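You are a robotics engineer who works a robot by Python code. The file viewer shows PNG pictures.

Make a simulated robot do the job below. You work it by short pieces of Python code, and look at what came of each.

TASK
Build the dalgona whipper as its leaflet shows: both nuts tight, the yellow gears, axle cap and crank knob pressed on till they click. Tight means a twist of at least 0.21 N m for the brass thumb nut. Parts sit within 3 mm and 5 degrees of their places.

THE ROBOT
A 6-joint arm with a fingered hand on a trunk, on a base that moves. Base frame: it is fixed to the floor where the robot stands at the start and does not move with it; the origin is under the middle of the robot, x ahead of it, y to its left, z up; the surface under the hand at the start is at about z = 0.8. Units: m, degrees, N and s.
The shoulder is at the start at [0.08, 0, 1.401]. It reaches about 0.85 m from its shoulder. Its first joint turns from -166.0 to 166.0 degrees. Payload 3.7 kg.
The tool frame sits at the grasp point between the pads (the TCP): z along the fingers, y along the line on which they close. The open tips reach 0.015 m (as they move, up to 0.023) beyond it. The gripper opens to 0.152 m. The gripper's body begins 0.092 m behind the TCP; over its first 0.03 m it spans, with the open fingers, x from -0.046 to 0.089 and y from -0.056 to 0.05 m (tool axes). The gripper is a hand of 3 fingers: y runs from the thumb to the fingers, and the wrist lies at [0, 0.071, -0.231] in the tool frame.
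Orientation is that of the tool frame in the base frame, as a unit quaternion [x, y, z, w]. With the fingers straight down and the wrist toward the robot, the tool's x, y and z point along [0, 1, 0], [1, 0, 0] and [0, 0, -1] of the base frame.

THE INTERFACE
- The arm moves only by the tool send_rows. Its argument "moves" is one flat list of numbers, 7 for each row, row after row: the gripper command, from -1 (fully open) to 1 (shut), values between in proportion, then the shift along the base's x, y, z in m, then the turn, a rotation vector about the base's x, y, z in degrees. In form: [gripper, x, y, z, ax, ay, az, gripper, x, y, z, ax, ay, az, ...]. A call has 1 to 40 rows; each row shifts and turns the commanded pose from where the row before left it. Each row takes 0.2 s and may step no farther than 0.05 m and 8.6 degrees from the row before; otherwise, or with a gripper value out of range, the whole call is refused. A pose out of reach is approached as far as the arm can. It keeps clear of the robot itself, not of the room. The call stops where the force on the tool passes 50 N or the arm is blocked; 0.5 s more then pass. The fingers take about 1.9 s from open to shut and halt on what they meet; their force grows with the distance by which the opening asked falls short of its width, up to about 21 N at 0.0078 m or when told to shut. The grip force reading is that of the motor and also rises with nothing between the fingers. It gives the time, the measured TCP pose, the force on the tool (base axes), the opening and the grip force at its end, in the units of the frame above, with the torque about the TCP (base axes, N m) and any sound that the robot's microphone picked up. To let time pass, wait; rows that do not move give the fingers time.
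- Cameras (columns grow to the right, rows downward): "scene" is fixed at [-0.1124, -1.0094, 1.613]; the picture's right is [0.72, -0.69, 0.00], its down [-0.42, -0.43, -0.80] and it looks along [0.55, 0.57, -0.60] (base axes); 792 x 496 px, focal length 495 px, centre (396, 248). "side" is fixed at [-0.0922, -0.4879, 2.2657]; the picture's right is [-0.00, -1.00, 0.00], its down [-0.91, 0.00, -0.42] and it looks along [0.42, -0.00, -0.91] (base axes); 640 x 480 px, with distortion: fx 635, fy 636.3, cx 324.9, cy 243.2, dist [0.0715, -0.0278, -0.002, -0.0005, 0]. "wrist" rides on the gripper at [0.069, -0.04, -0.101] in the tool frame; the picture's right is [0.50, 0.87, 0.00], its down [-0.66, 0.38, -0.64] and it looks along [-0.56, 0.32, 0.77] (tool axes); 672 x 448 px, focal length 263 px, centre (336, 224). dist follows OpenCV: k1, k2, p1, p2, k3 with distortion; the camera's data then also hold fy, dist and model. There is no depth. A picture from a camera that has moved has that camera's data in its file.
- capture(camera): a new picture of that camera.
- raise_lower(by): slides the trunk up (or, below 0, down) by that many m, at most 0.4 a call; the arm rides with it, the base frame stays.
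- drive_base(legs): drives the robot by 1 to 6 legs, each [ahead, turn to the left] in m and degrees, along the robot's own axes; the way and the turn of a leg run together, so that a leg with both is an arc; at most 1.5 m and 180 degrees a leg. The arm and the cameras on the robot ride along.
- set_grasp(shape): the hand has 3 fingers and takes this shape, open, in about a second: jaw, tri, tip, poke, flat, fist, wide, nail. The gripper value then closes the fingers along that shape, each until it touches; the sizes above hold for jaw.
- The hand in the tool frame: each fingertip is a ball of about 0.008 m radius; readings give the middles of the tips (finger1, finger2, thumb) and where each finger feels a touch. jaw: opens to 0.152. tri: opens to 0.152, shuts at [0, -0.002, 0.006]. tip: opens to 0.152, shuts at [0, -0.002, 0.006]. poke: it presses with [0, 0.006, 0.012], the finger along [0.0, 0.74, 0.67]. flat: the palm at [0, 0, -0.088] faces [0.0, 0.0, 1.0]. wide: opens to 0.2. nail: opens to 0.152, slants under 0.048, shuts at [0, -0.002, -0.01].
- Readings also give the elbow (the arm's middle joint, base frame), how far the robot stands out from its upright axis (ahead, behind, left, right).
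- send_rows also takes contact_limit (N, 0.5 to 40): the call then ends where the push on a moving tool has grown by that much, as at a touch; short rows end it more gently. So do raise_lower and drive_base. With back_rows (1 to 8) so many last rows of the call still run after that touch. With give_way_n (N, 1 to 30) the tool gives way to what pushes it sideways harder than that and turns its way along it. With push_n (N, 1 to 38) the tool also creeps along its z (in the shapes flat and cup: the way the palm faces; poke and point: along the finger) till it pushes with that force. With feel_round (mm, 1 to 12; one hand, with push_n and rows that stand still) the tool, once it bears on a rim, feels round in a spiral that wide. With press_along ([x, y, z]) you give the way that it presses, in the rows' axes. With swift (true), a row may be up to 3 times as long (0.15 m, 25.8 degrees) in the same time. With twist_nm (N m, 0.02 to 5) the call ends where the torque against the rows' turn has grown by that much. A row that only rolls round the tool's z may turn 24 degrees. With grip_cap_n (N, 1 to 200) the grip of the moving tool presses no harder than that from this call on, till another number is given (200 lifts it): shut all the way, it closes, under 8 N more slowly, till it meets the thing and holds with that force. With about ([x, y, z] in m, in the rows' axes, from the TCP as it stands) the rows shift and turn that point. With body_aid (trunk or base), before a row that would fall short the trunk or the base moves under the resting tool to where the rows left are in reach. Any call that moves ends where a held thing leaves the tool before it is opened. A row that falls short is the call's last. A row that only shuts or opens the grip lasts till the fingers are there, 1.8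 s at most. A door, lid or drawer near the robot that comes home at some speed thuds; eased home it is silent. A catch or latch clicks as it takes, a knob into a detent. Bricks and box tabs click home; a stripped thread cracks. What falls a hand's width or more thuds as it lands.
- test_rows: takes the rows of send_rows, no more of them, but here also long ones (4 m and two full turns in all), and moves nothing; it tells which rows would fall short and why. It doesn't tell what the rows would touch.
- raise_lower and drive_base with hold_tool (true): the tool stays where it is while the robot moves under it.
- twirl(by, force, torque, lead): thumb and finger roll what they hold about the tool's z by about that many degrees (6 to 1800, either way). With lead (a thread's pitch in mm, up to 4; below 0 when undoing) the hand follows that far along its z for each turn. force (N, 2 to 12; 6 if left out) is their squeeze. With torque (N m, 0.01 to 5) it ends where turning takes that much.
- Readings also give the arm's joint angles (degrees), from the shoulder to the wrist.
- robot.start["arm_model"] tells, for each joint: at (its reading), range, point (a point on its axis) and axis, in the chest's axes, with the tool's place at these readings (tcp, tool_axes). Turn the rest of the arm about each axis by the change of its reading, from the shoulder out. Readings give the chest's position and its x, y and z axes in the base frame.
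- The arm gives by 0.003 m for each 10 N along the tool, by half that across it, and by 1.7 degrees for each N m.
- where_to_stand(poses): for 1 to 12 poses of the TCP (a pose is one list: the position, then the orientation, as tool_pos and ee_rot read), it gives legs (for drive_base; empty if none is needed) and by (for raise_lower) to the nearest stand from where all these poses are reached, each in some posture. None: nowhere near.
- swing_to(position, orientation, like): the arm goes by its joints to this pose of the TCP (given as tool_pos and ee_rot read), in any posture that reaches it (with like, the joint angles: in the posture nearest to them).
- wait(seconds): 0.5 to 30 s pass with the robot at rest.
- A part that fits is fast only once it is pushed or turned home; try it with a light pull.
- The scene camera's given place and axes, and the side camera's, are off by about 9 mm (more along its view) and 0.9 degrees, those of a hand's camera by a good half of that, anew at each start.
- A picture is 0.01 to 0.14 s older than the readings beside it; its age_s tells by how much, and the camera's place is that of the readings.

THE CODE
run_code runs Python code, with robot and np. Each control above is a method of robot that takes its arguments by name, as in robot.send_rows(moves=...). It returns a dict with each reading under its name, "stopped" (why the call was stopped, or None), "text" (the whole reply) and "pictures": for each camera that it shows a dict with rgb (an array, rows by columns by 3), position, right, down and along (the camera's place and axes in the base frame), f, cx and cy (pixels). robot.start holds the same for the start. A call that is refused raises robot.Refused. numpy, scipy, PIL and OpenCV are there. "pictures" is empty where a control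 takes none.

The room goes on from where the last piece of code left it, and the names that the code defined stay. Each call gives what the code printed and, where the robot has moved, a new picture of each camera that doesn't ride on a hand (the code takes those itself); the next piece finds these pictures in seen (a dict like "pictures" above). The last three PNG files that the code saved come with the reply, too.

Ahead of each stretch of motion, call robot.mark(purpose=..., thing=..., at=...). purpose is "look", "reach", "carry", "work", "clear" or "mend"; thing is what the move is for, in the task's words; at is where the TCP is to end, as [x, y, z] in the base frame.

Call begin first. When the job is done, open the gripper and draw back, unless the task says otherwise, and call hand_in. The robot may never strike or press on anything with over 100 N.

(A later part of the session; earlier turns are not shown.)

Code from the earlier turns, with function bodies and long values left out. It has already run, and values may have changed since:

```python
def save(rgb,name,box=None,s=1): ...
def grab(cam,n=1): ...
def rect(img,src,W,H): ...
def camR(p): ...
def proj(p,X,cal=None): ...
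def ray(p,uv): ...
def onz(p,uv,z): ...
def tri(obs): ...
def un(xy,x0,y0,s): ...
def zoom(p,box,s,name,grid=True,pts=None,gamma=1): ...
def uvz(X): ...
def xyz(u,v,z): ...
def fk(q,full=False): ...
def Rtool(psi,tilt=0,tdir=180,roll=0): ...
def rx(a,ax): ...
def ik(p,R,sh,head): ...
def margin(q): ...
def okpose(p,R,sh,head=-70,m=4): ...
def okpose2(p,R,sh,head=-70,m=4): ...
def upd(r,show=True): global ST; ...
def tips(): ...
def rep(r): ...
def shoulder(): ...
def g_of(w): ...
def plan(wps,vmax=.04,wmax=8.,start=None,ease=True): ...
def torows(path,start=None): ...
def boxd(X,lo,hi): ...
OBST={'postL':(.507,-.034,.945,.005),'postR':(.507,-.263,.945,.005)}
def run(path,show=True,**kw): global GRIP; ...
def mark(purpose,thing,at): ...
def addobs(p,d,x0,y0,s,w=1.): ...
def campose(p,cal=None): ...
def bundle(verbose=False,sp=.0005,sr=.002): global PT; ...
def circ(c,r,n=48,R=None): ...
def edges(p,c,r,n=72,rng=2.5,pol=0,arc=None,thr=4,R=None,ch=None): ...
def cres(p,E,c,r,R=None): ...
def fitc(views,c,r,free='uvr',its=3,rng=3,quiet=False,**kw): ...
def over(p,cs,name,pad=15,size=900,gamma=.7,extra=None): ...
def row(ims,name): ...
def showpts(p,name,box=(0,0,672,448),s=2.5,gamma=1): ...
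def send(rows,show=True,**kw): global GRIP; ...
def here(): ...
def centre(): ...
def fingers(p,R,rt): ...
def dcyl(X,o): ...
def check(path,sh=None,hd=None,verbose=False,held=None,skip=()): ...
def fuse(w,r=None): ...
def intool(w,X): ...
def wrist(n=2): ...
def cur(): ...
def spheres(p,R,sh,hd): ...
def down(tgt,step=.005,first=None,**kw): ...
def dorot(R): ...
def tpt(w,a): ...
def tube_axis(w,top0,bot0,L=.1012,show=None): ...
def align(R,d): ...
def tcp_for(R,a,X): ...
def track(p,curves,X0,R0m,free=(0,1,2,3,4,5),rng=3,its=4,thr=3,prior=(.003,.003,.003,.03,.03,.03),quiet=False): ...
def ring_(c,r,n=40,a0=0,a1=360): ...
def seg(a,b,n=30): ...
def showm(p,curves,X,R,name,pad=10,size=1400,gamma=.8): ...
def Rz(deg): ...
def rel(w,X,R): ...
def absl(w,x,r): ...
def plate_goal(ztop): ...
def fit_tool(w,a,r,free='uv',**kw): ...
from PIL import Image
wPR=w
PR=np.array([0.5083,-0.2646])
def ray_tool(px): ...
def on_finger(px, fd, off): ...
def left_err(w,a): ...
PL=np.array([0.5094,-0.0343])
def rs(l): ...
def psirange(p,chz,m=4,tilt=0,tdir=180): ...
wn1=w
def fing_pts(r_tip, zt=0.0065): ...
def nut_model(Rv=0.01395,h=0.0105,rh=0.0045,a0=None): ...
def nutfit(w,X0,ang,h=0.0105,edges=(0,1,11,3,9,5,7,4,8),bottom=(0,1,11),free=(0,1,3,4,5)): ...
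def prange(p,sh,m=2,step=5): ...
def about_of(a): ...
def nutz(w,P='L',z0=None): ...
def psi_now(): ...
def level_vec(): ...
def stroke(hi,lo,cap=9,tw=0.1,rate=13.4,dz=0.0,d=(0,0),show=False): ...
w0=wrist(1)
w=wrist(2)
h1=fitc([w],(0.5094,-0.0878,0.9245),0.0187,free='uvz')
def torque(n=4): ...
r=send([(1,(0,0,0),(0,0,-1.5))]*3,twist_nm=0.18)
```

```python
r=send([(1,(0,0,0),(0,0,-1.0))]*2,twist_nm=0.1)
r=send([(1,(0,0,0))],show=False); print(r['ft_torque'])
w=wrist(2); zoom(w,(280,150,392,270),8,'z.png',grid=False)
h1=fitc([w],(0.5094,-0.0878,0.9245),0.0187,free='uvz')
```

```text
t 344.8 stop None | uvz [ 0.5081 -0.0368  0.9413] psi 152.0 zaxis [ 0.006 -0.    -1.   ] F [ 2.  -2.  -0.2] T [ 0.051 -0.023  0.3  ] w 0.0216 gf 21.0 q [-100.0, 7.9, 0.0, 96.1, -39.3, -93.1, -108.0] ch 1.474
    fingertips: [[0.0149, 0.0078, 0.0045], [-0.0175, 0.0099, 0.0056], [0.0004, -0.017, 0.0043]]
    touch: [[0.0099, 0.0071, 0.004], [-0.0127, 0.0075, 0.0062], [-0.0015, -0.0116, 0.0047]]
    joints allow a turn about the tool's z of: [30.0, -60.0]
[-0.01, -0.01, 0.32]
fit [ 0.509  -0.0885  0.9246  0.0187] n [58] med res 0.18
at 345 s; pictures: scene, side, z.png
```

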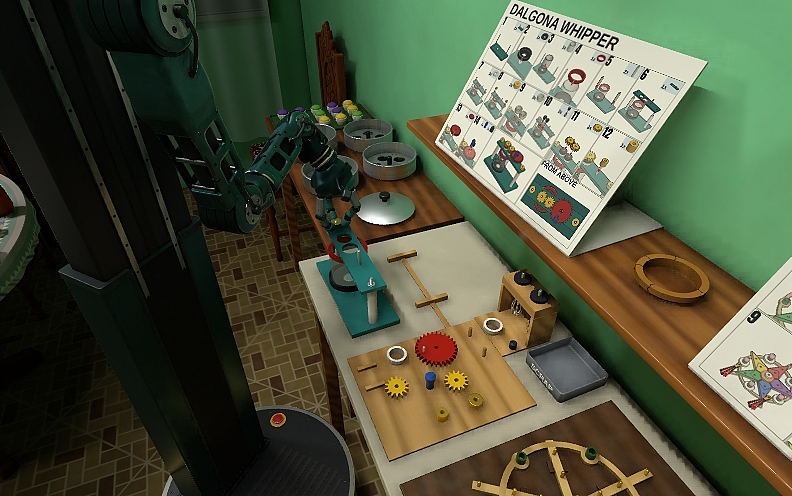

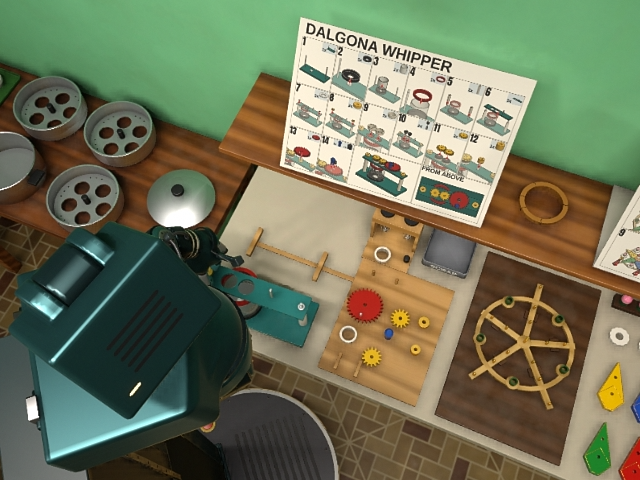

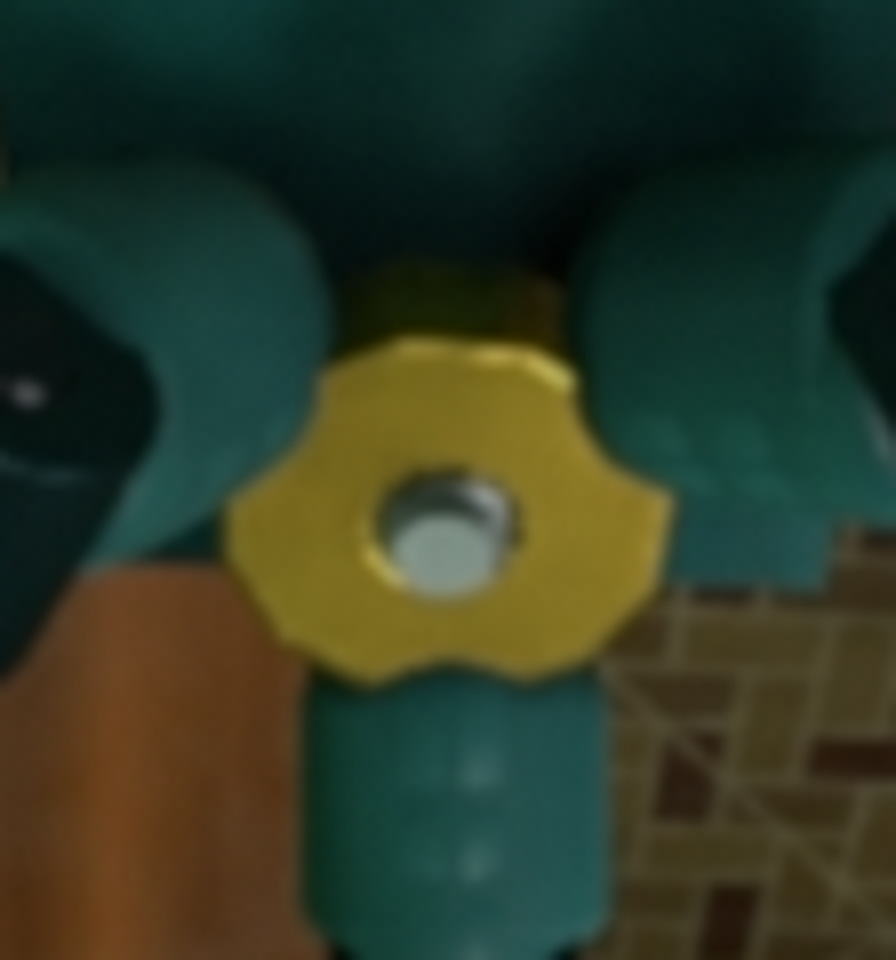

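```python
OBST['nutL']=(PL[0],PL[1],0.9375,0.014)
sh0=shoulder()[0]
for ps in (90,100,110,120,125,130,135):
    print(ps,okpose(xyz(0.6075,-0.5335,0.8215),Rtool(ps),sh0,-70.5,0))
# nut2 flats from the earlier picture
for px in [(828,75),(861,88),(878,125),(873,170),(843,207),(800,221),(765,206)]:
    X=uvz(onz(wn1,(px[0]/2-0.25,px[1]/2-0.25),0.8175)); print(np.round(X,4), round(np.degrees(np.arctan2(X[1]+0.5335,X[0]-0.6075))%30,1))
print(fitc([wn1],(0.6075,-0.5335,0.8175),0.0134,free='uvr'))
```

```text
90 None
100 [ -22.1148   29.937     0.       34.6231  -44.1764  -46.7316 -101.7807]
110 [ -20.9499   26.8145    0.       40.4304  -39.0947  -41.9334 -115.2346]
120 [ -19.5402   24.6717    0.       44.251   -31.6843  -37.1313 -130.3321]
125 [ -18.7587   23.8925    0.       45.6085  -26.8655  -34.9872 -138.8262]
130 [ -17.9366   23.2919    0.       46.6436  -21.2384  -33.1526 -148.0501]
135 [ -17.083    22.8638    0.       47.3753  -14.8396  -31.732  -157.9885]
[ 0.6001 -0.5448  0.8175] 26.9
[ 0.595  -0.5397  0.8175] 26.3
[ 0.5936 -0.5318  0.8175] 22.9
[ 0.5966 -0.5239  0.8175] 18.4
[ 0.6046 -0.5195  0.8175] 11.9
[ 0.6141 -0.5212  0.8175] 1.6
[ 0.62   -0.5281  0.8175] 23.5
fit [ 0.6073 -0.5331  0.8175  0.0134] n [72] med res 0.30
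[ 0.6073 -0.5331  0.8175  0.0133]
at 345 s; pictures: none, as the robot has not moved
```

```python
p0=here(); g=g_of(0.039)
mark('clear','brass thumb nut on left post',(p0[0],p0[1],0.975))
send([(g,(0,0,0))],show=False)
r=run(plan([((p0[0],p0[1],0.965),None,g)],vmax=0.02),show=False); print(r['stopped'],here())
R1=Rtool(129)
mark('reach','second brass thumb nut',(0.6073,-0.5331,0.822))
path=plan([((0.515,-0.06,0.99),Rtool(152),g),((0.55,-0.19,1.0),Rtool(145),g),((0.58,-0.35,0.965),Rtool(135),g),((0.604,-0.515,0.88),R1,g),((0.6073,-0.5331,0.858),R1,g),((0.6073,-0.5331,0.840),R1,g)])
check(path)
```

```text
None [ 0.5092 -0.0367  0.9648]
rows 16 min shelf,table,obst,margin [ 0.072  0.078  0.025 15.689] {} max dq [ 7.  5.  0. 13.  2.  9.  5.] end q [ -18.   21.    0.   54.  -20.  -39. -150.]
at 348 s; pictures: scene, side
```

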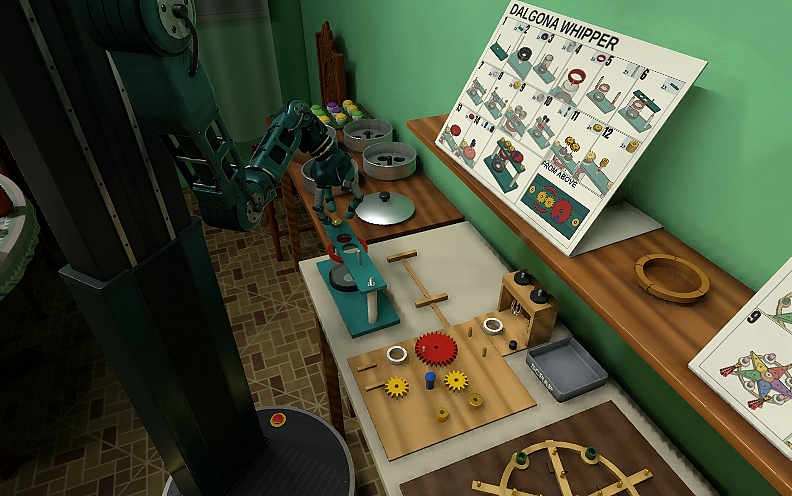

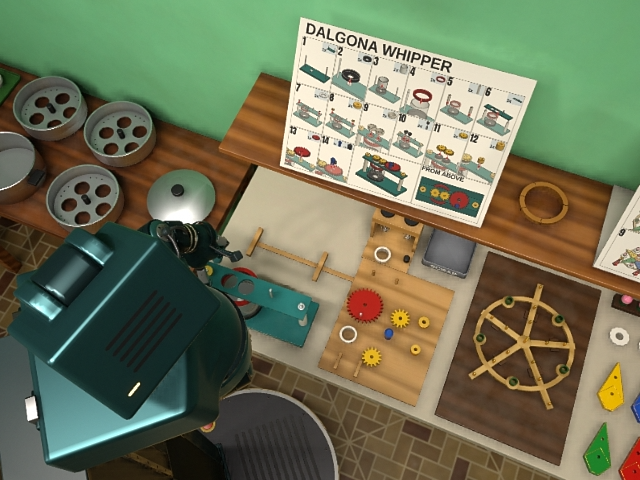

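```python
wLn=wrist(2)
run(path)
w=wrist(3); wn2=w
c=fitc([w],(0.6073,-0.5331,0.8175),0.0136,free='uvr')
A=tpt(w,np.array([-0.0004,-0.0002,0.022])); e=np.array(c[:2])-A[:2]; print(A,e)
Image.fromarray(np.clip(w['rgb'],0,255).astype(np.uint8)).resize((1344,896),Image.LANCZOS).save('w.png')
zoom(w,(280,130,392,250),8,'z.png',grid=False)
```

```text
t 351.8 stop None | uvz [ 0.6065 -0.533   0.8415] psi 128.9 zaxis [ 0.003 -0.001 -1.   ] F [ 1.3 -0.3 -0.5] T [ 0.016 -0.015  0.03 ] w 0.0397 gf 0.1 q [-17.9, 20.9, 0.0, 55.4, -19.2, -39.3, -150.2] ch 1.475
    fingertips: [[0.0239, 0.0137, 0.0059], [-0.0242, 0.0136, 0.0072], [-0.0001, -0.0286, 0.0056]]
    joints allow a turn about the tool's z of: [50.0, -10.0]
fit [ 0.6076 -0.5328  0.8175  0.0136] n [72] med res 0.21
[ 0.6068 -0.5332  0.8198] [0.0008 0.0003]
at 352 s; pictures: scene, side, w.png, z.png
```

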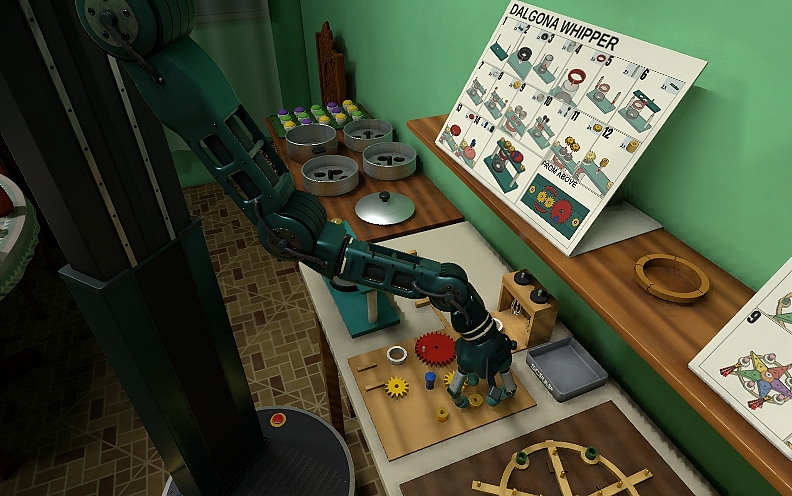

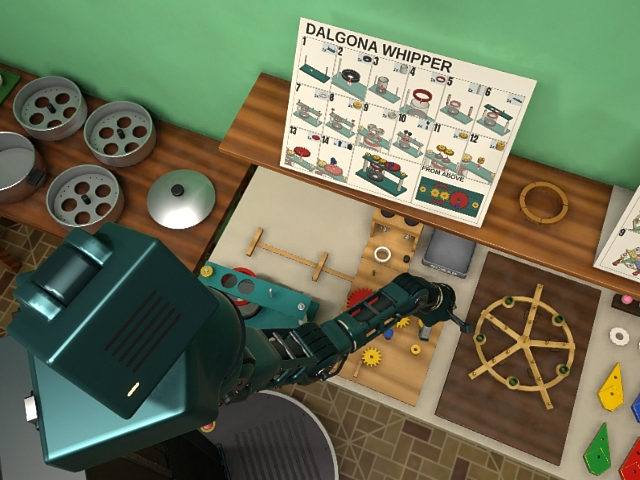

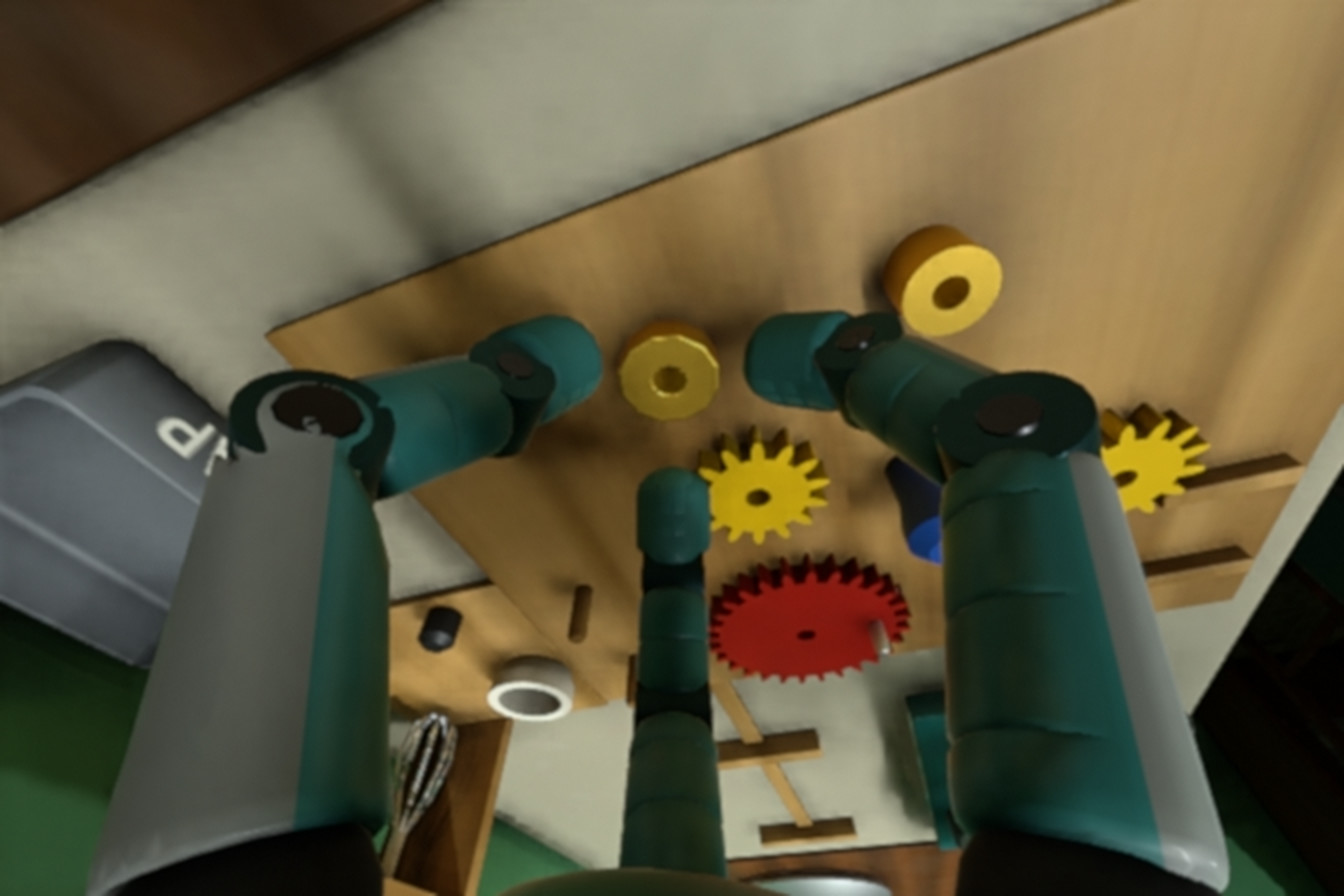

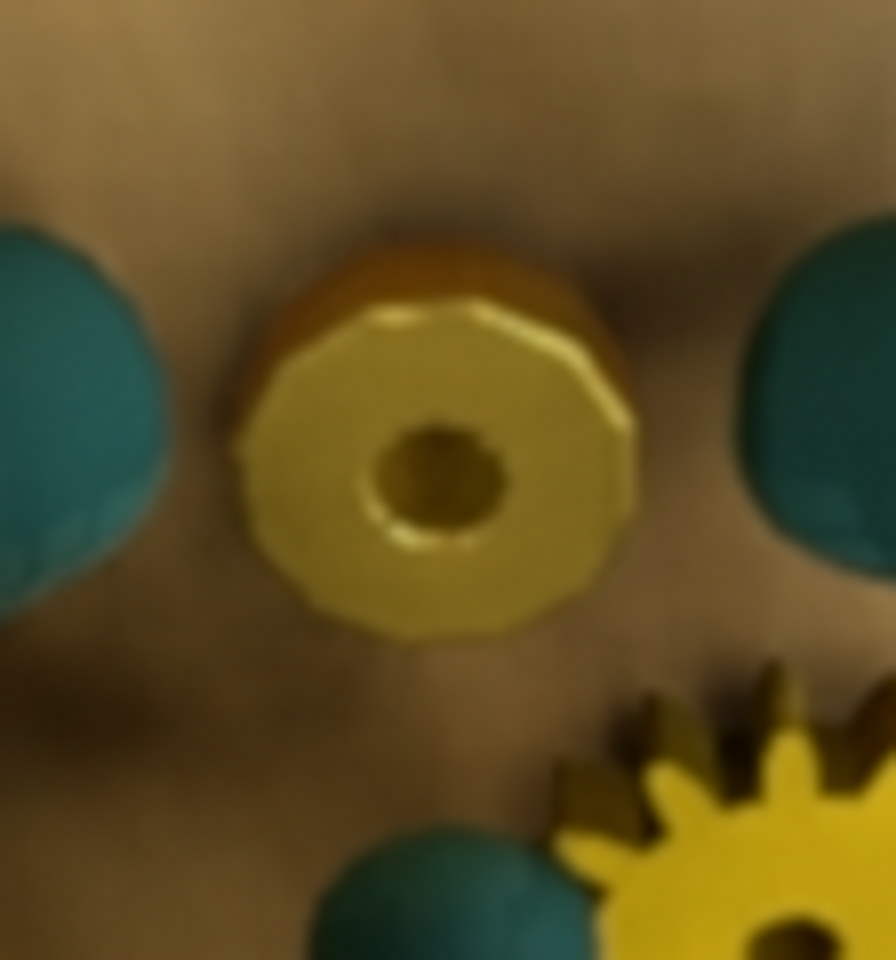

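```python
send([(None,(0.0008,0.0006,-0.008)),(None,(0,0,-0.006)),(None,(0,0,-0.002))])
send([(None,(0,0,-0.001))]*4,contact_limit=1.8)
w=wrist(2)
c=fitc([w],(0.6073,-0.5331,0.8175),0.0136,free='uv')
A=tpt(w,np.array([-0.0004,-0.0002,0.004])); e=np.array(c[:2])-A[:2]; print(A,e)
```

```text
t 352.6 stop None | uvz [ 0.608  -0.5316  0.8243] psi 128.9 zaxis [ 0.001 -0.002 -1.   ] F [ 0.5  0.9 -0.1] T [-0.002 -0.022 -0.02 ] w 0.0397 gf 0.0 q [-18.2, 22.6, 0.0, 48.6, -21.9, -34.7, -146.8] ch 1.476
    fingertips: [[0.0239, 0.0137, 0.0059], [-0.0242, 0.0136, 0.0072], [-0.0001, -0.0286, 0.0056]]
    joints allow a turn about the tool's z of: [40.0, -10.0]
t 354.2 stop stopped in row 4: the force on the tool changed by as much as was asked; the commanded pose now lies on the row's line, as far along as the tool got | uvz [ 0.6076 -0.5336  0.8229] psi 128.9 zaxis [ 0.003 -0.001 -1.   ] F [0.5 0.2 1.3] T [-0.006 -0.013  0.01 ] w 0.0396 gf 0.1 q [-18.1, 23.0, 0.0, 47.2, -22.3, -33.6, -146.3] ch 1.476
    fingertips: [[0.0239, 0.0137, 0.0059], [-0.0244, 0.0135, 0.006], [-0.0001, -0.0286, 0.0056]]
    touch: [-, [-0.0218, 0.0149, 0.0156], -]
    joints allow a turn about the tool's z of: [40.0, -10.0]
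    stopped in row 4: the force on the tool changed by as much as was asked; the commanded pose now lies on the row's line, as far along as the tool got
fit [ 0.6079 -0.5331  0.8175  0.0136] n [71] med res 0.36
[ 0.6078 -0.5332  0.8183] [0.0001 0.0001]
at 354 s; pictures: scene, side
```

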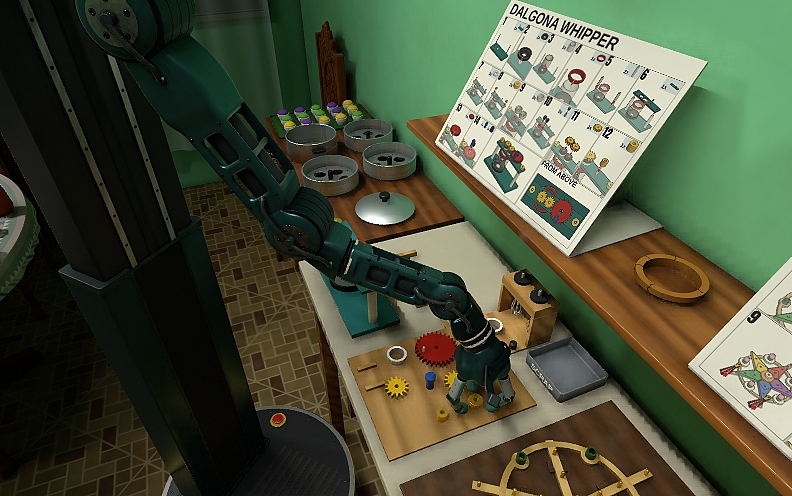

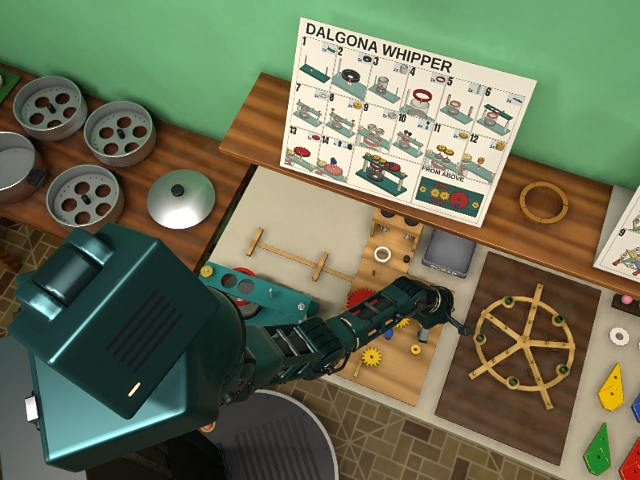

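```python
send([(1,(0,0,0))]*3,grip_cap_n=11)
mark('carry','second brass thumb nut to right post',(PR[0],PR[1],0.946))
send([(None,(0,0,0.005)),(None,(0,0,0.012)),(None,(0,0,0.018))],show=False)
w=wrist(2); zoom(w,(280,150,392,270),8,'z.png',grid=False)
print(centre())
a=fit_tool(w,np.array([0,0,0.0042]),0.0139,free='uv',quiet=True); b=fit_tool(w,np.array([0,0,0.0042]),0.0045,free='uv',quiet=True); print(a[0],b[0])
na=np.array([(a[0][0]+b[0][0])/2,(a[0][1]+b[0][1])/2,0.0155])
R2=Rtool(167)
t=tcp_for(R2,na,np.array([PR[0],PR[1],0.9465]))
path=plan([((0.595,-0.49,0.915),Rtool(130),1),((0.555,-0.37,0.975),Rtool(143),1),((t[0]+0.003,t[1]-0.008,0.982),Rtool(164),1),((t[0],t[1],t[2]+0.008),R2,1),(t,R2,1)],vmax=0.038)
check(path)
```

```text
t 355.7 stop None | uvz [ 0.6073 -0.5334  0.8224] psi 128.9 zaxis [ 0.003 -0.001 -1.   ] F [ 0.5 -0.7  0.4] T [-0.013  0.006  0.   ] w 0.0232 gf 11.0 q [-18.1, 23.0, 0.0, 47.1, -22.4, -33.6, -146.2] ch 1.476
    mean force: [0.28, -0.02, 0.54]
    fingertips: [[0.0175, 0.01, 0.0064], [-0.0145, 0.0086, 0.0059], [-0.0003, -0.0192, 0.0053]]
    touch: [[0.0131, 0.0064, 0.007], [-0.0094, 0.008, 0.0055], [0.0014, -0.0123, 0.0058]]
    joints allow a turn about the tool's z of: [40.0, -10.0]
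(array([ 0.0019, -0.0005,  0.0059]), np.float64(0.018798575037926327))
[0.0008 0.0005 0.0042] [0.001  0.0007 0.0042]
rows 11 min shelf,table,obst,margin [0.08  0.109 0.011 9.533] {'postR': 0.011} max dq [ 6.  4.  0. 12.  1.  8.  2.] end q [ -55.  -12.    0.  123.  -12.  -72. -162.]
at 357 s; pictures: scene, side, z.png
```

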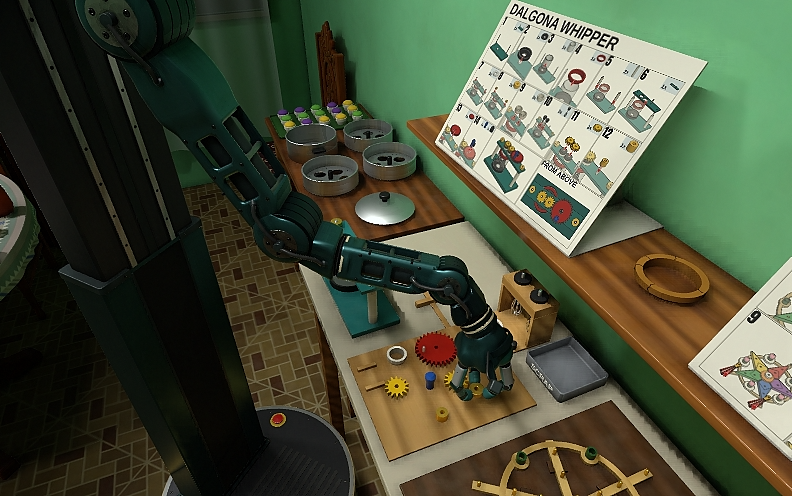

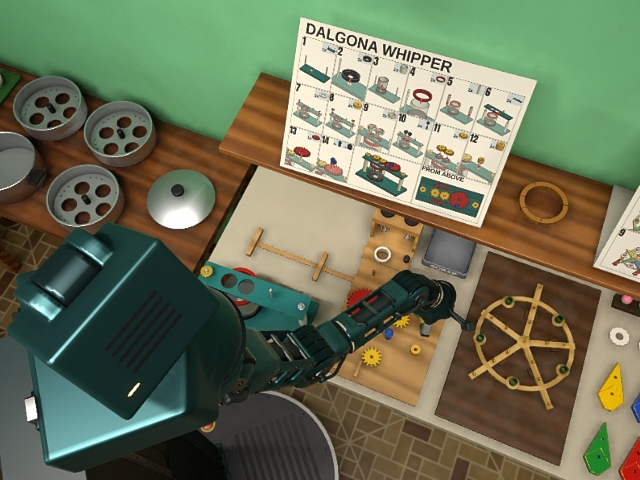

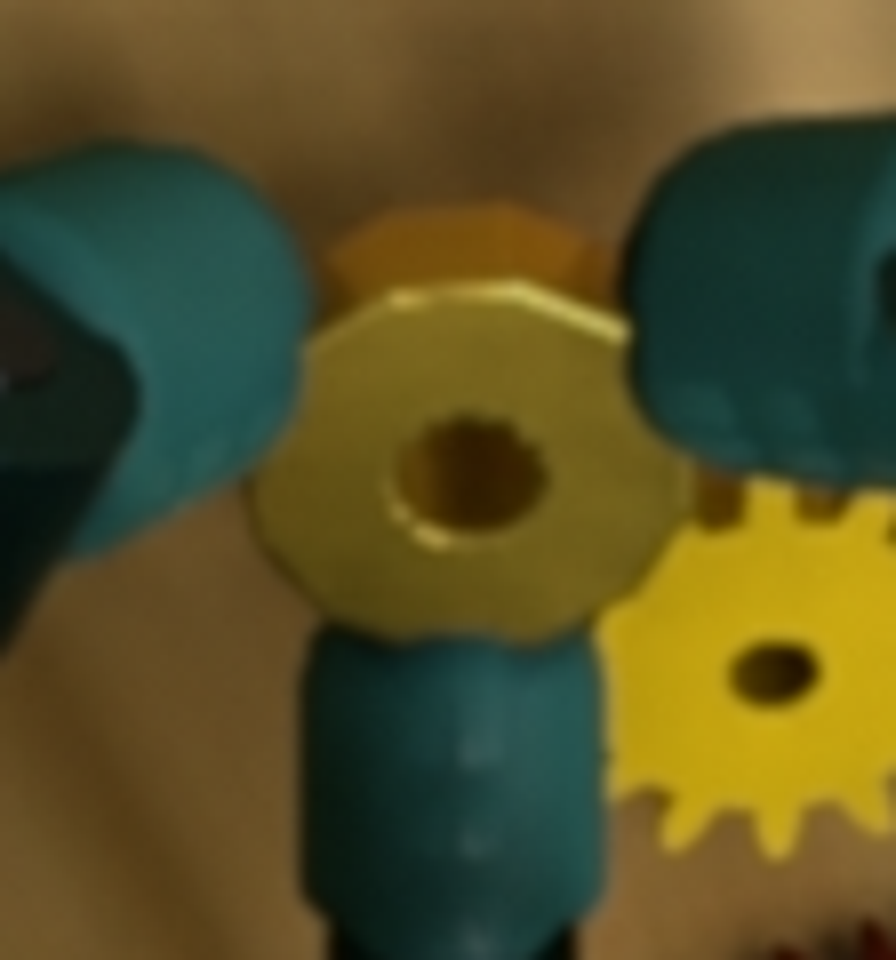

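```python
run(path)
def right_err(w):
    a=fit_tool(w,np.array([na[0],na[1],0.0042]),0.0139,free='uv',quiet=True); b=fit_tool(w,np.array([na[0],na[1],0.0042]),0.0045,free='uv',quiet=True)
    A=tpt(w,np.array([(a[0][0]+b[0][0])/2,(a[0][1]+b[0][1])/2,0.0155]))
    c=fitc([w],(PR[0],PR[1],0.9262),0.008,free='uv')
    print('in hand',a[0],b[0],'nut',np.round(A,4),'err',np.round(np.array(c[:2])-A[:2],4)); return np.array(c[:2])-A[:2]
w=wrist(3); zoom(w,(280,130,392,250),8,'z.png',grid=False)
e=right_err(w)
```

```text
t 359.3 stop None | uvz [ 0.5077 -0.2591  0.9626] psi 167.0 zaxis [-0.002 -0.006 -1.   ] F [-0.  -0.2 -0.2] T [0.009 0.004 0.02 ] w 0.0232 gf 11.1 q [-56.2, -12.5, 0.0, 123.0, -13.2, -72.7, -161.2] ch 1.476
    fingertips: [[0.0163, 0.0105, 0.0052], [-0.0145, 0.0086, 0.0059], [-0.0007, -0.0176, 0.005]]
    touch: [[0.0128, 0.007, 0.0053], [-0.0106, 0.0082, 0.006], [0.001, -0.0128, 0.0049]]
    joints allow a turn about the tool's z of: [70.0, 0.0]
fit [ 0.5084 -0.2646  0.9262  0.008 ] n [54] med res 0.10
in hand [0.0005 0.0009 0.0042] [0.0006 0.0008 0.0042] nut [ 0.5078 -0.2603  0.9464] err [ 0.0007 -0.0043]
at 359 s; pictures: scene, side, z.png
```

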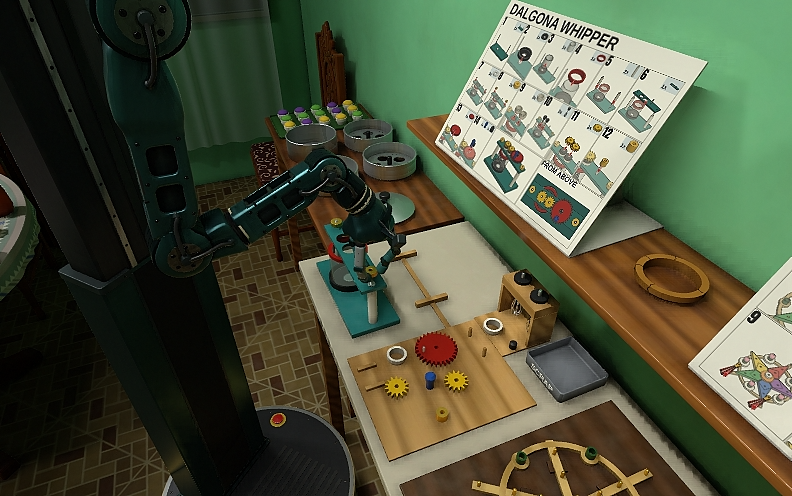

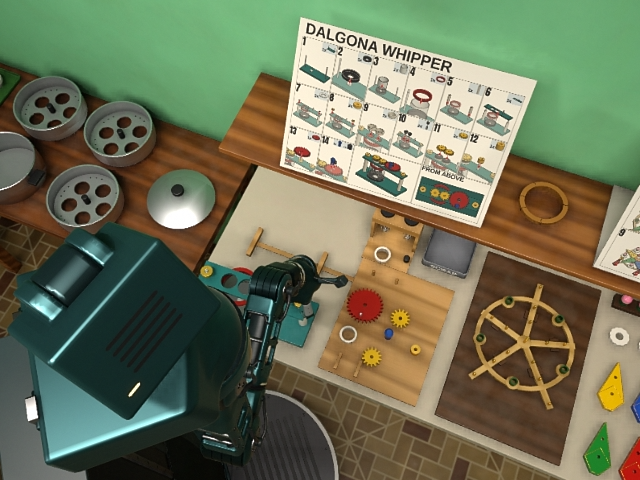

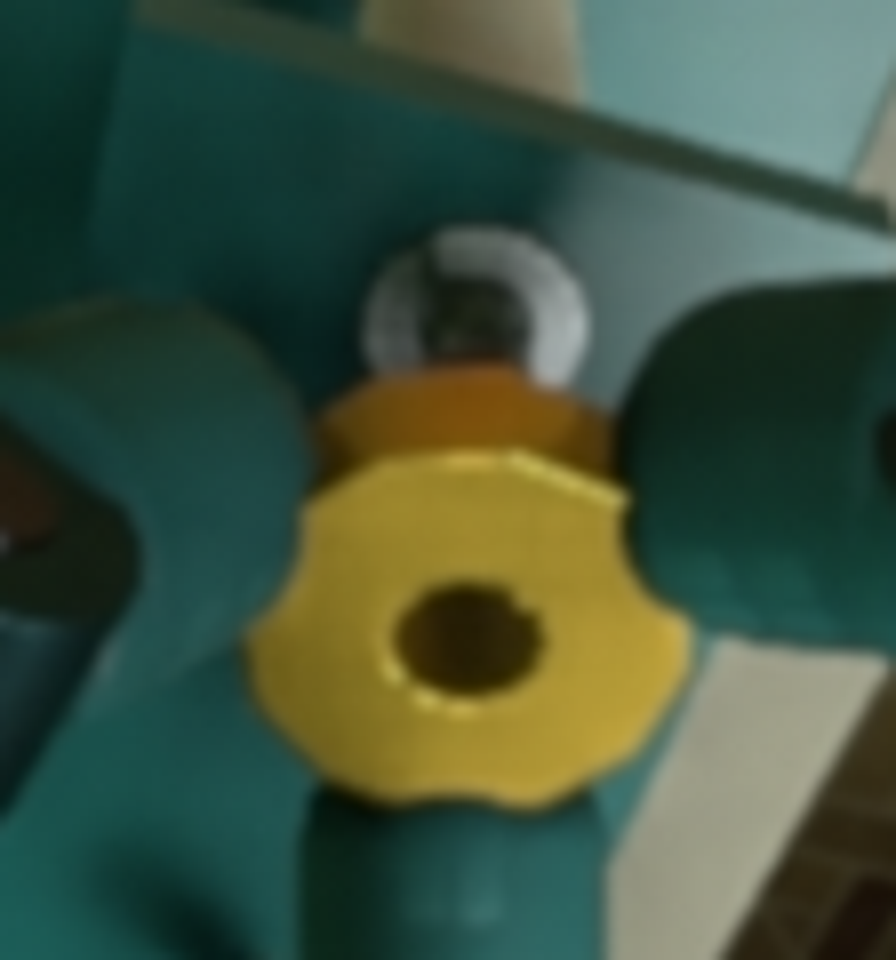

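```python
send([(None,(0.0004,-0.0025,-0.0005)),(None,(0.0002,-0.0014,-0.001)),(None,(0,0,-0.0015))],contact_limit=2.5)
w=wrist(3); zoom(w,(280,130,392,250),8,'z.png',grid=False)
e=right_err(w); print(centre())
```

```text
t 360.4 stop None | uvz [ 0.5098 -0.2654  0.9601] psi 166.9 zaxis [ 0.002 -0.004 -1.   ] F [ 0.2 -0.  -0.9] T [-0.023 -0.051  0.03 ] w 0.0228 gf 11.1 q [-54.5, -12.4, 0.0, 122.4, -12.1, -71.7, -162.5] ch 1.476
    fingertips: [[0.0164, 0.01, 0.0052], [-0.0145, 0.0086, 0.0059], [-0.0006, -0.0192, 0.0057]]
    touch: [[0.0125, 0.0071, 0.006], [-0.0099, 0.0085, 0.0068], [0.0008, -0.013, 0.0061]]
    joints allow a turn about the tool's z of: [70.0, 0.0]
fit [ 0.5088 -0.2642  0.9262  0.008 ] n [38] med res 0.15
in hand [0.0006 0.0006 0.0042] [0.0007 0.0006 0.0042] nut [ 0.51   -0.266   0.9444] err [-0.0012  0.0018]
(array([ 0.0014, -0.0008,  0.0056]), np.float64(0.01848869641304864))
at 360 s; pictures: scene, side, z.png
```

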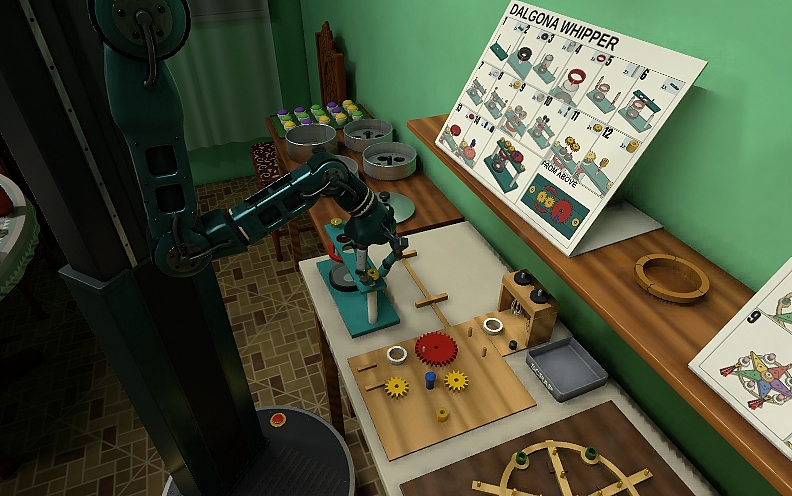

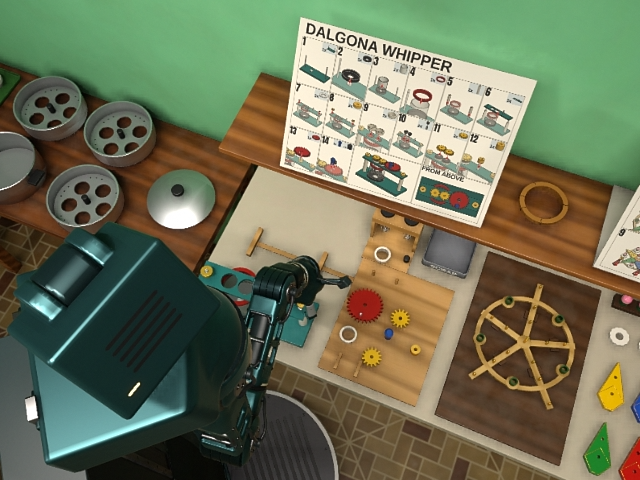

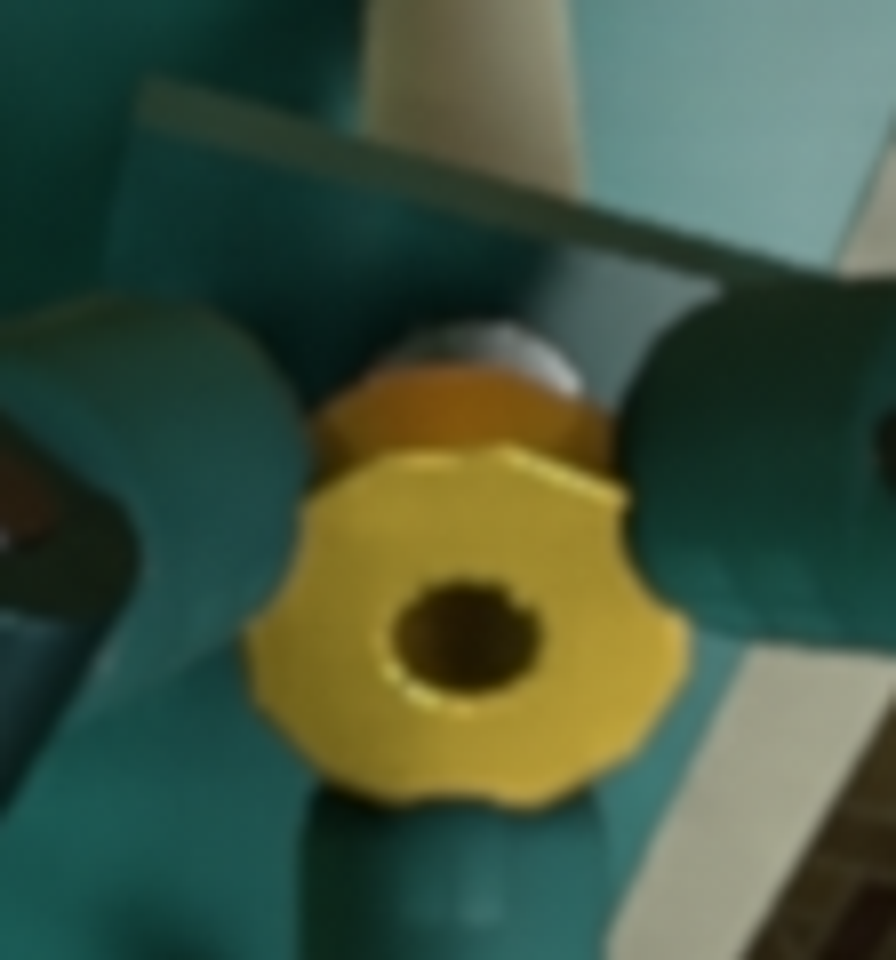

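```python
send([(None,(-0.0006,0.0008,-0.0005)),(None,(0,0,-0.0012))],contact_limit=2.5)
w=wrist(3); zoom(w,(280,130,392,250),8,'z.png',grid=False)
e=right_err(w)
```

```text
t 361.3 stop None | uvz [ 0.5096 -0.2653  0.9592] psi 166.7 zaxis [ 0.    -0.003 -1.   ] F [ 0.2  0.4 -0.2] T [ 0.009  0.004 -0.02 ] w 0.0233 gf 11.3 q [-54.7, -12.6, 0.0, 122.2, -12.2, -71.4, -162.2] ch 1.476
    fingertips: [[0.0169, 0.0102, 0.0049], [-0.0145, 0.0086, 0.0059], [-0.0006, -0.0192, 0.0057]]
    touch: [[0.0126, 0.0066, 0.0054], [-0.0096, 0.0079, 0.0056], [0.0012, -0.0133, 0.0065]]
    joints allow a turn about the tool's z of: [70.0, 0.0]
fit [ 0.5078 -0.264   0.9262  0.008 ] n [41] med res 0.20
in hand [0.0003 0.0007 0.0042] [0.0004 0.0007 0.0042] nut [ 0.5084 -0.2654  0.9432] err [-0.0006  0.0014]
at 361 s; pictures: scene, side, z.png
```

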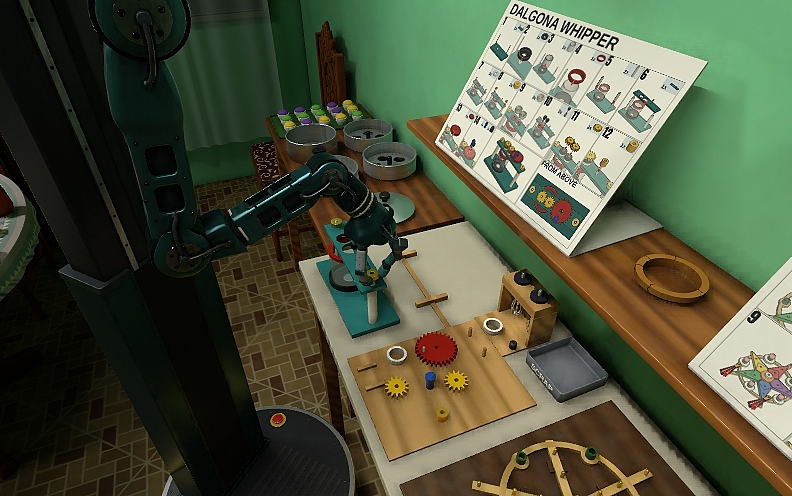

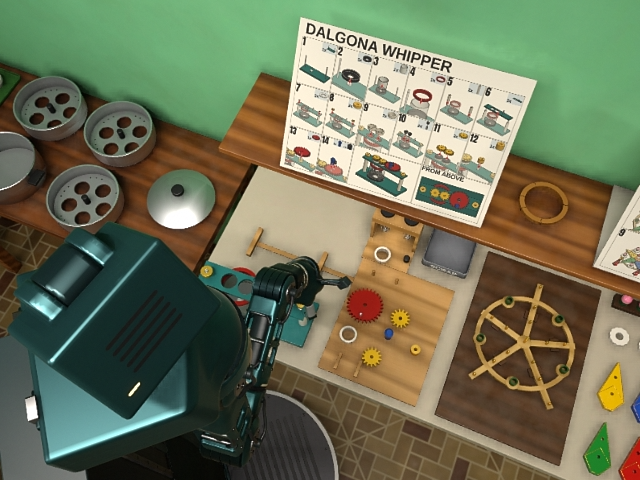

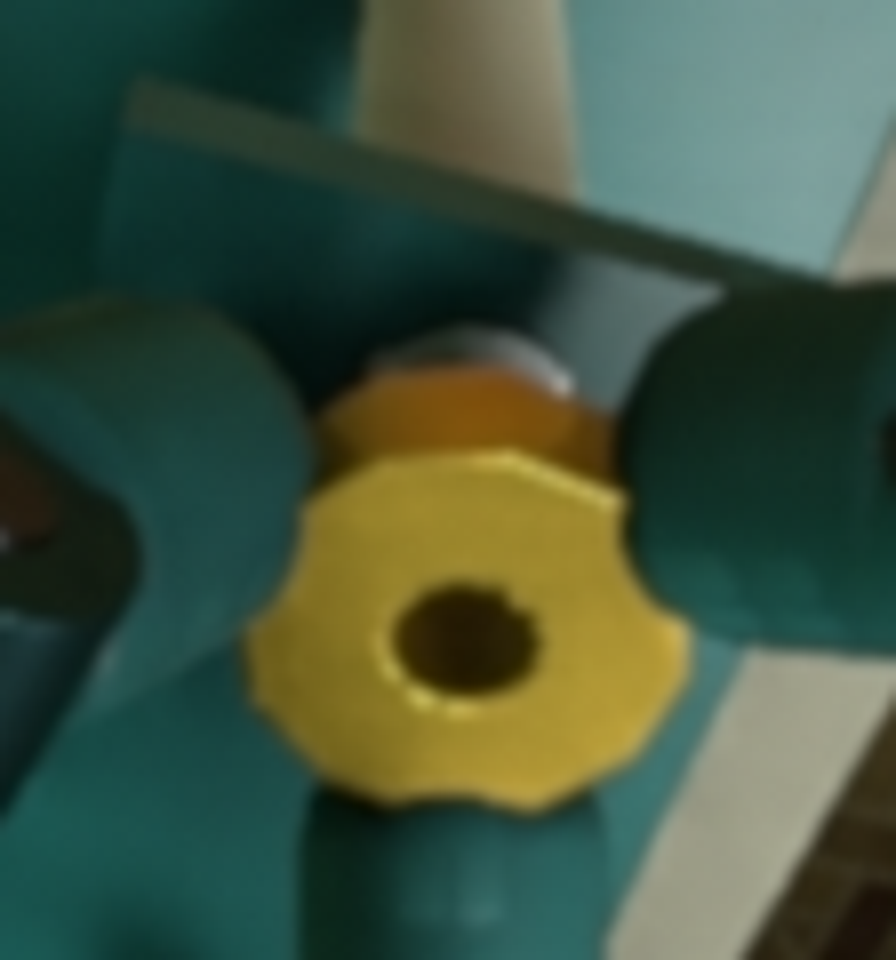

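```python
send([(None,(-0.0004,0.001,-0.0003))]+[(None,(0,0,-0.001))]*5+[(None,(0,0,-0.002))]*5,contact_limit=3)
w=wrist(3); zoom(w,(280,130,392,250),8,'z.png',grid=False)
e=right_err(w)
```

```text
t 363.1 stop stopped in row 6: the force on the tool changed by as much as was asked; the commanded pose now lies on the row's line, as far along as the tool got | uvz [ 0.51   -0.2644  0.9569] psi 166.7 zaxis [ 0.002 -0.004 -1.   ] F [0.7 0.2 1.4] T [-0.007  0.019  0.   ] w 0.0233 gf 11.3 q [-54.9, -12.7, 0.0, 121.8, -12.4, -70.9, -161.9] ch 1.476
    fingertips: [[0.0169, 0.0102, 0.0049], [-0.0145, 0.0086, 0.0059], [-0.0001, -0.0181, 0.0067]]
    touch: [[0.0133, 0.0068, 0.0049], [-0.01, 0.0075, 0.0055], [0.0008, -0.0134, 0.005]]
    joints allow a turn about the tool's z of: [80.0, 0.0]
    stopped in row 6: the force on the tool changed by as much as was asked; the commanded pose now lies on the row's line, as far along as the tool got
fit [ 0.5083 -0.2641  0.9262  0.008 ] n [44] med res 0.27
in hand [0.0003 0.0009 0.0042] [0.0004 0.0009 0.0042] nut [ 0.5082 -0.2643  0.9407] err [0.0001 0.0002]
at 363 s; pictures: scene, side, z.png
```

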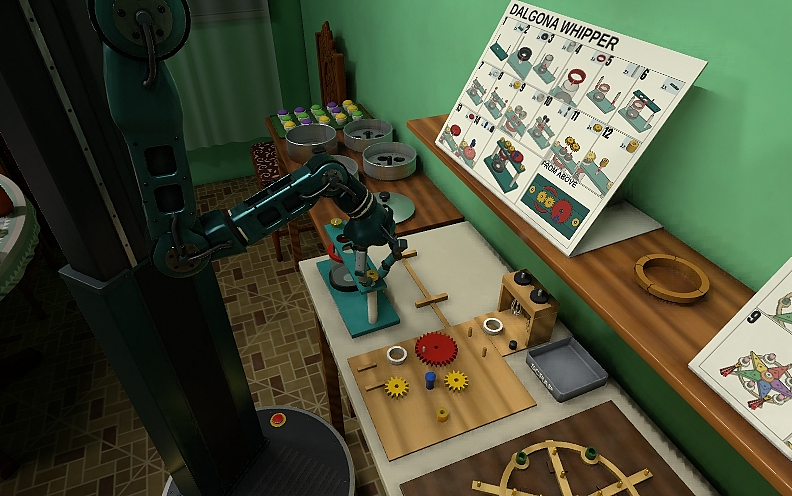

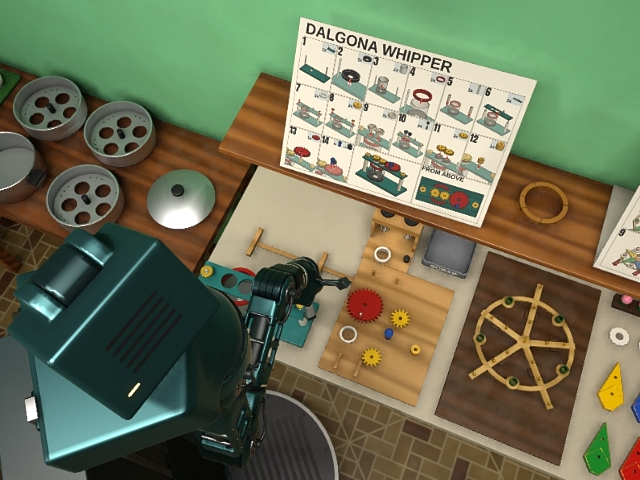

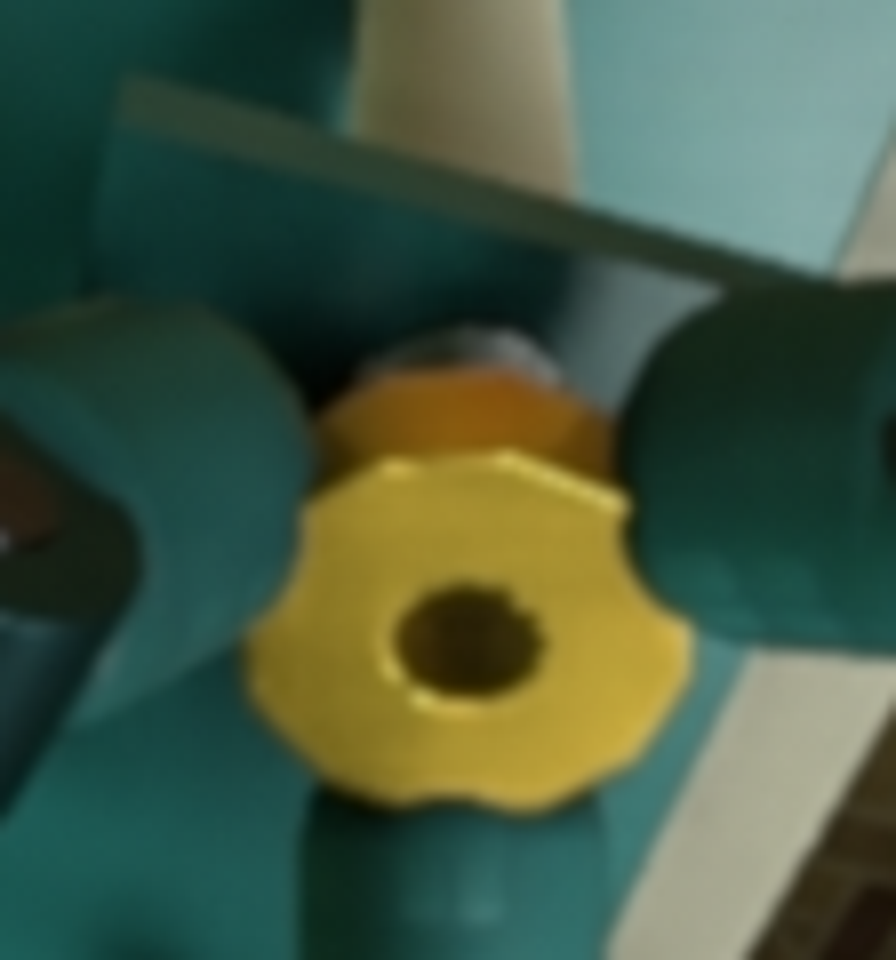

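```python
def plate_end(w,X0=None):
    C=[seg((-0.024,-0.245,0),(0.016,-0.245,0),20),seg((0.028,-0.241,0),(0.028,-0.232,0),8)]
    X0=xyz(PL[0],PL[1]-0.0003,0.9245)
    Rm=Rz(np.degrees(np.arctan2(-(PL[0]-PR[0]),PL[1]-PR[1])))
    X,Rr=track(w,C,X0,Rm,free=(0,1),rng=3,quiet=True)[:2]
    return uvz(X+Rr@np.array([0.0003,-0.23,0])),C,X,Rr
for nm,ww in (('ref',wPR),('now',w)):
    P,C,X,Rr=plate_end(ww); print(nm,np.round(P,4))
showm(w,C,X,Rr,'m.png',size=900,pad=30)
X=uvz(onz(w,(280+465/8-0.5,130+328/8-0.5),0.9262)); cam=uvz(np.array(w['position'])); d=(X-cam)[:2]; d/=np.linalg.norm(d); print('washer centre from near edge',X[:2]+0.008*d, 'nut',tpt(w,np.array([0.0003,0.0009,0.0155])))
```

```text
ref [ 0.5091 -0.2643  0.9245]
now [ 0.5089 -0.2667  0.9245]
washer centre from near edge [ 0.5082 -0.2641] nut [ 0.5082 -0.2642  0.9407]
at 363 s; pictures: m.png
```

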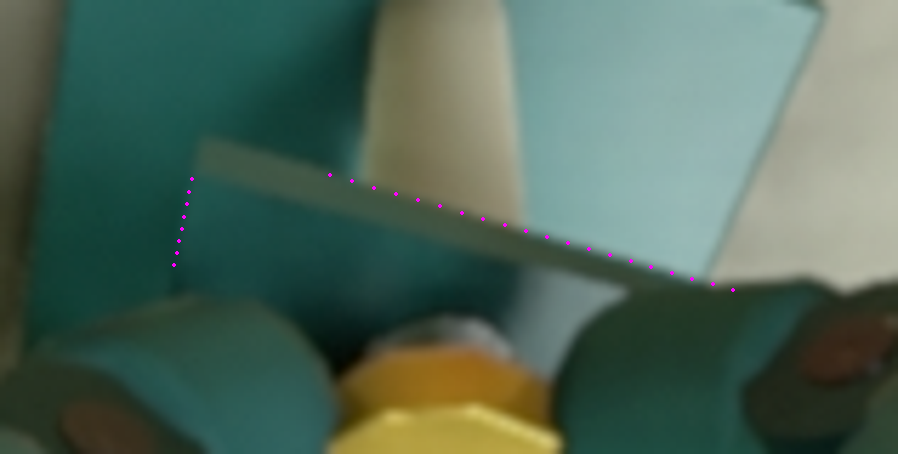

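```python
mark('work','second brass thumb nut on right post',(PR[0],PR[1],0.941))
r=send([(None,(-0.0002,0.0006,0),(0,0,-3))]+[(None,(0,0,0),(0,0,-6))]*5,push_n=3,twist_nm=0.12,about=about_of([0.0004,0.0008,0.006]))
w=wrist(3); zoom(w,(280,150,392,270),8,'z.png',grid=False)
```

```text
t 364.9 stop None | uvz [ 0.5097 -0.2644  0.9565] psi 134.0 zaxis [ 0.002  0.001 -1.   ] F [-0.4  0.6  2.8] T [ 0.026 -0.012 -0.04 ] w 0.0233 gf 11.2 q [-62.5, -8.5, 0.0, 117.9, -33.3, -86.5, -126.3] ch 1.476
    fingertips: [[0.0169, 0.0102, 0.0049], [-0.0145, 0.0086, 0.0059], [0.0008, -0.0179, 0.0049]]
    touch: [[0.0132, 0.0061, 0.0054], [-0.01, 0.0083, 0.0057], [0.0013, -0.0132, 0.005]]
    joints allow a turn about the tool's z of: [40.0, -40.0]
at 365 s; pictures: scene, side, z.png
```

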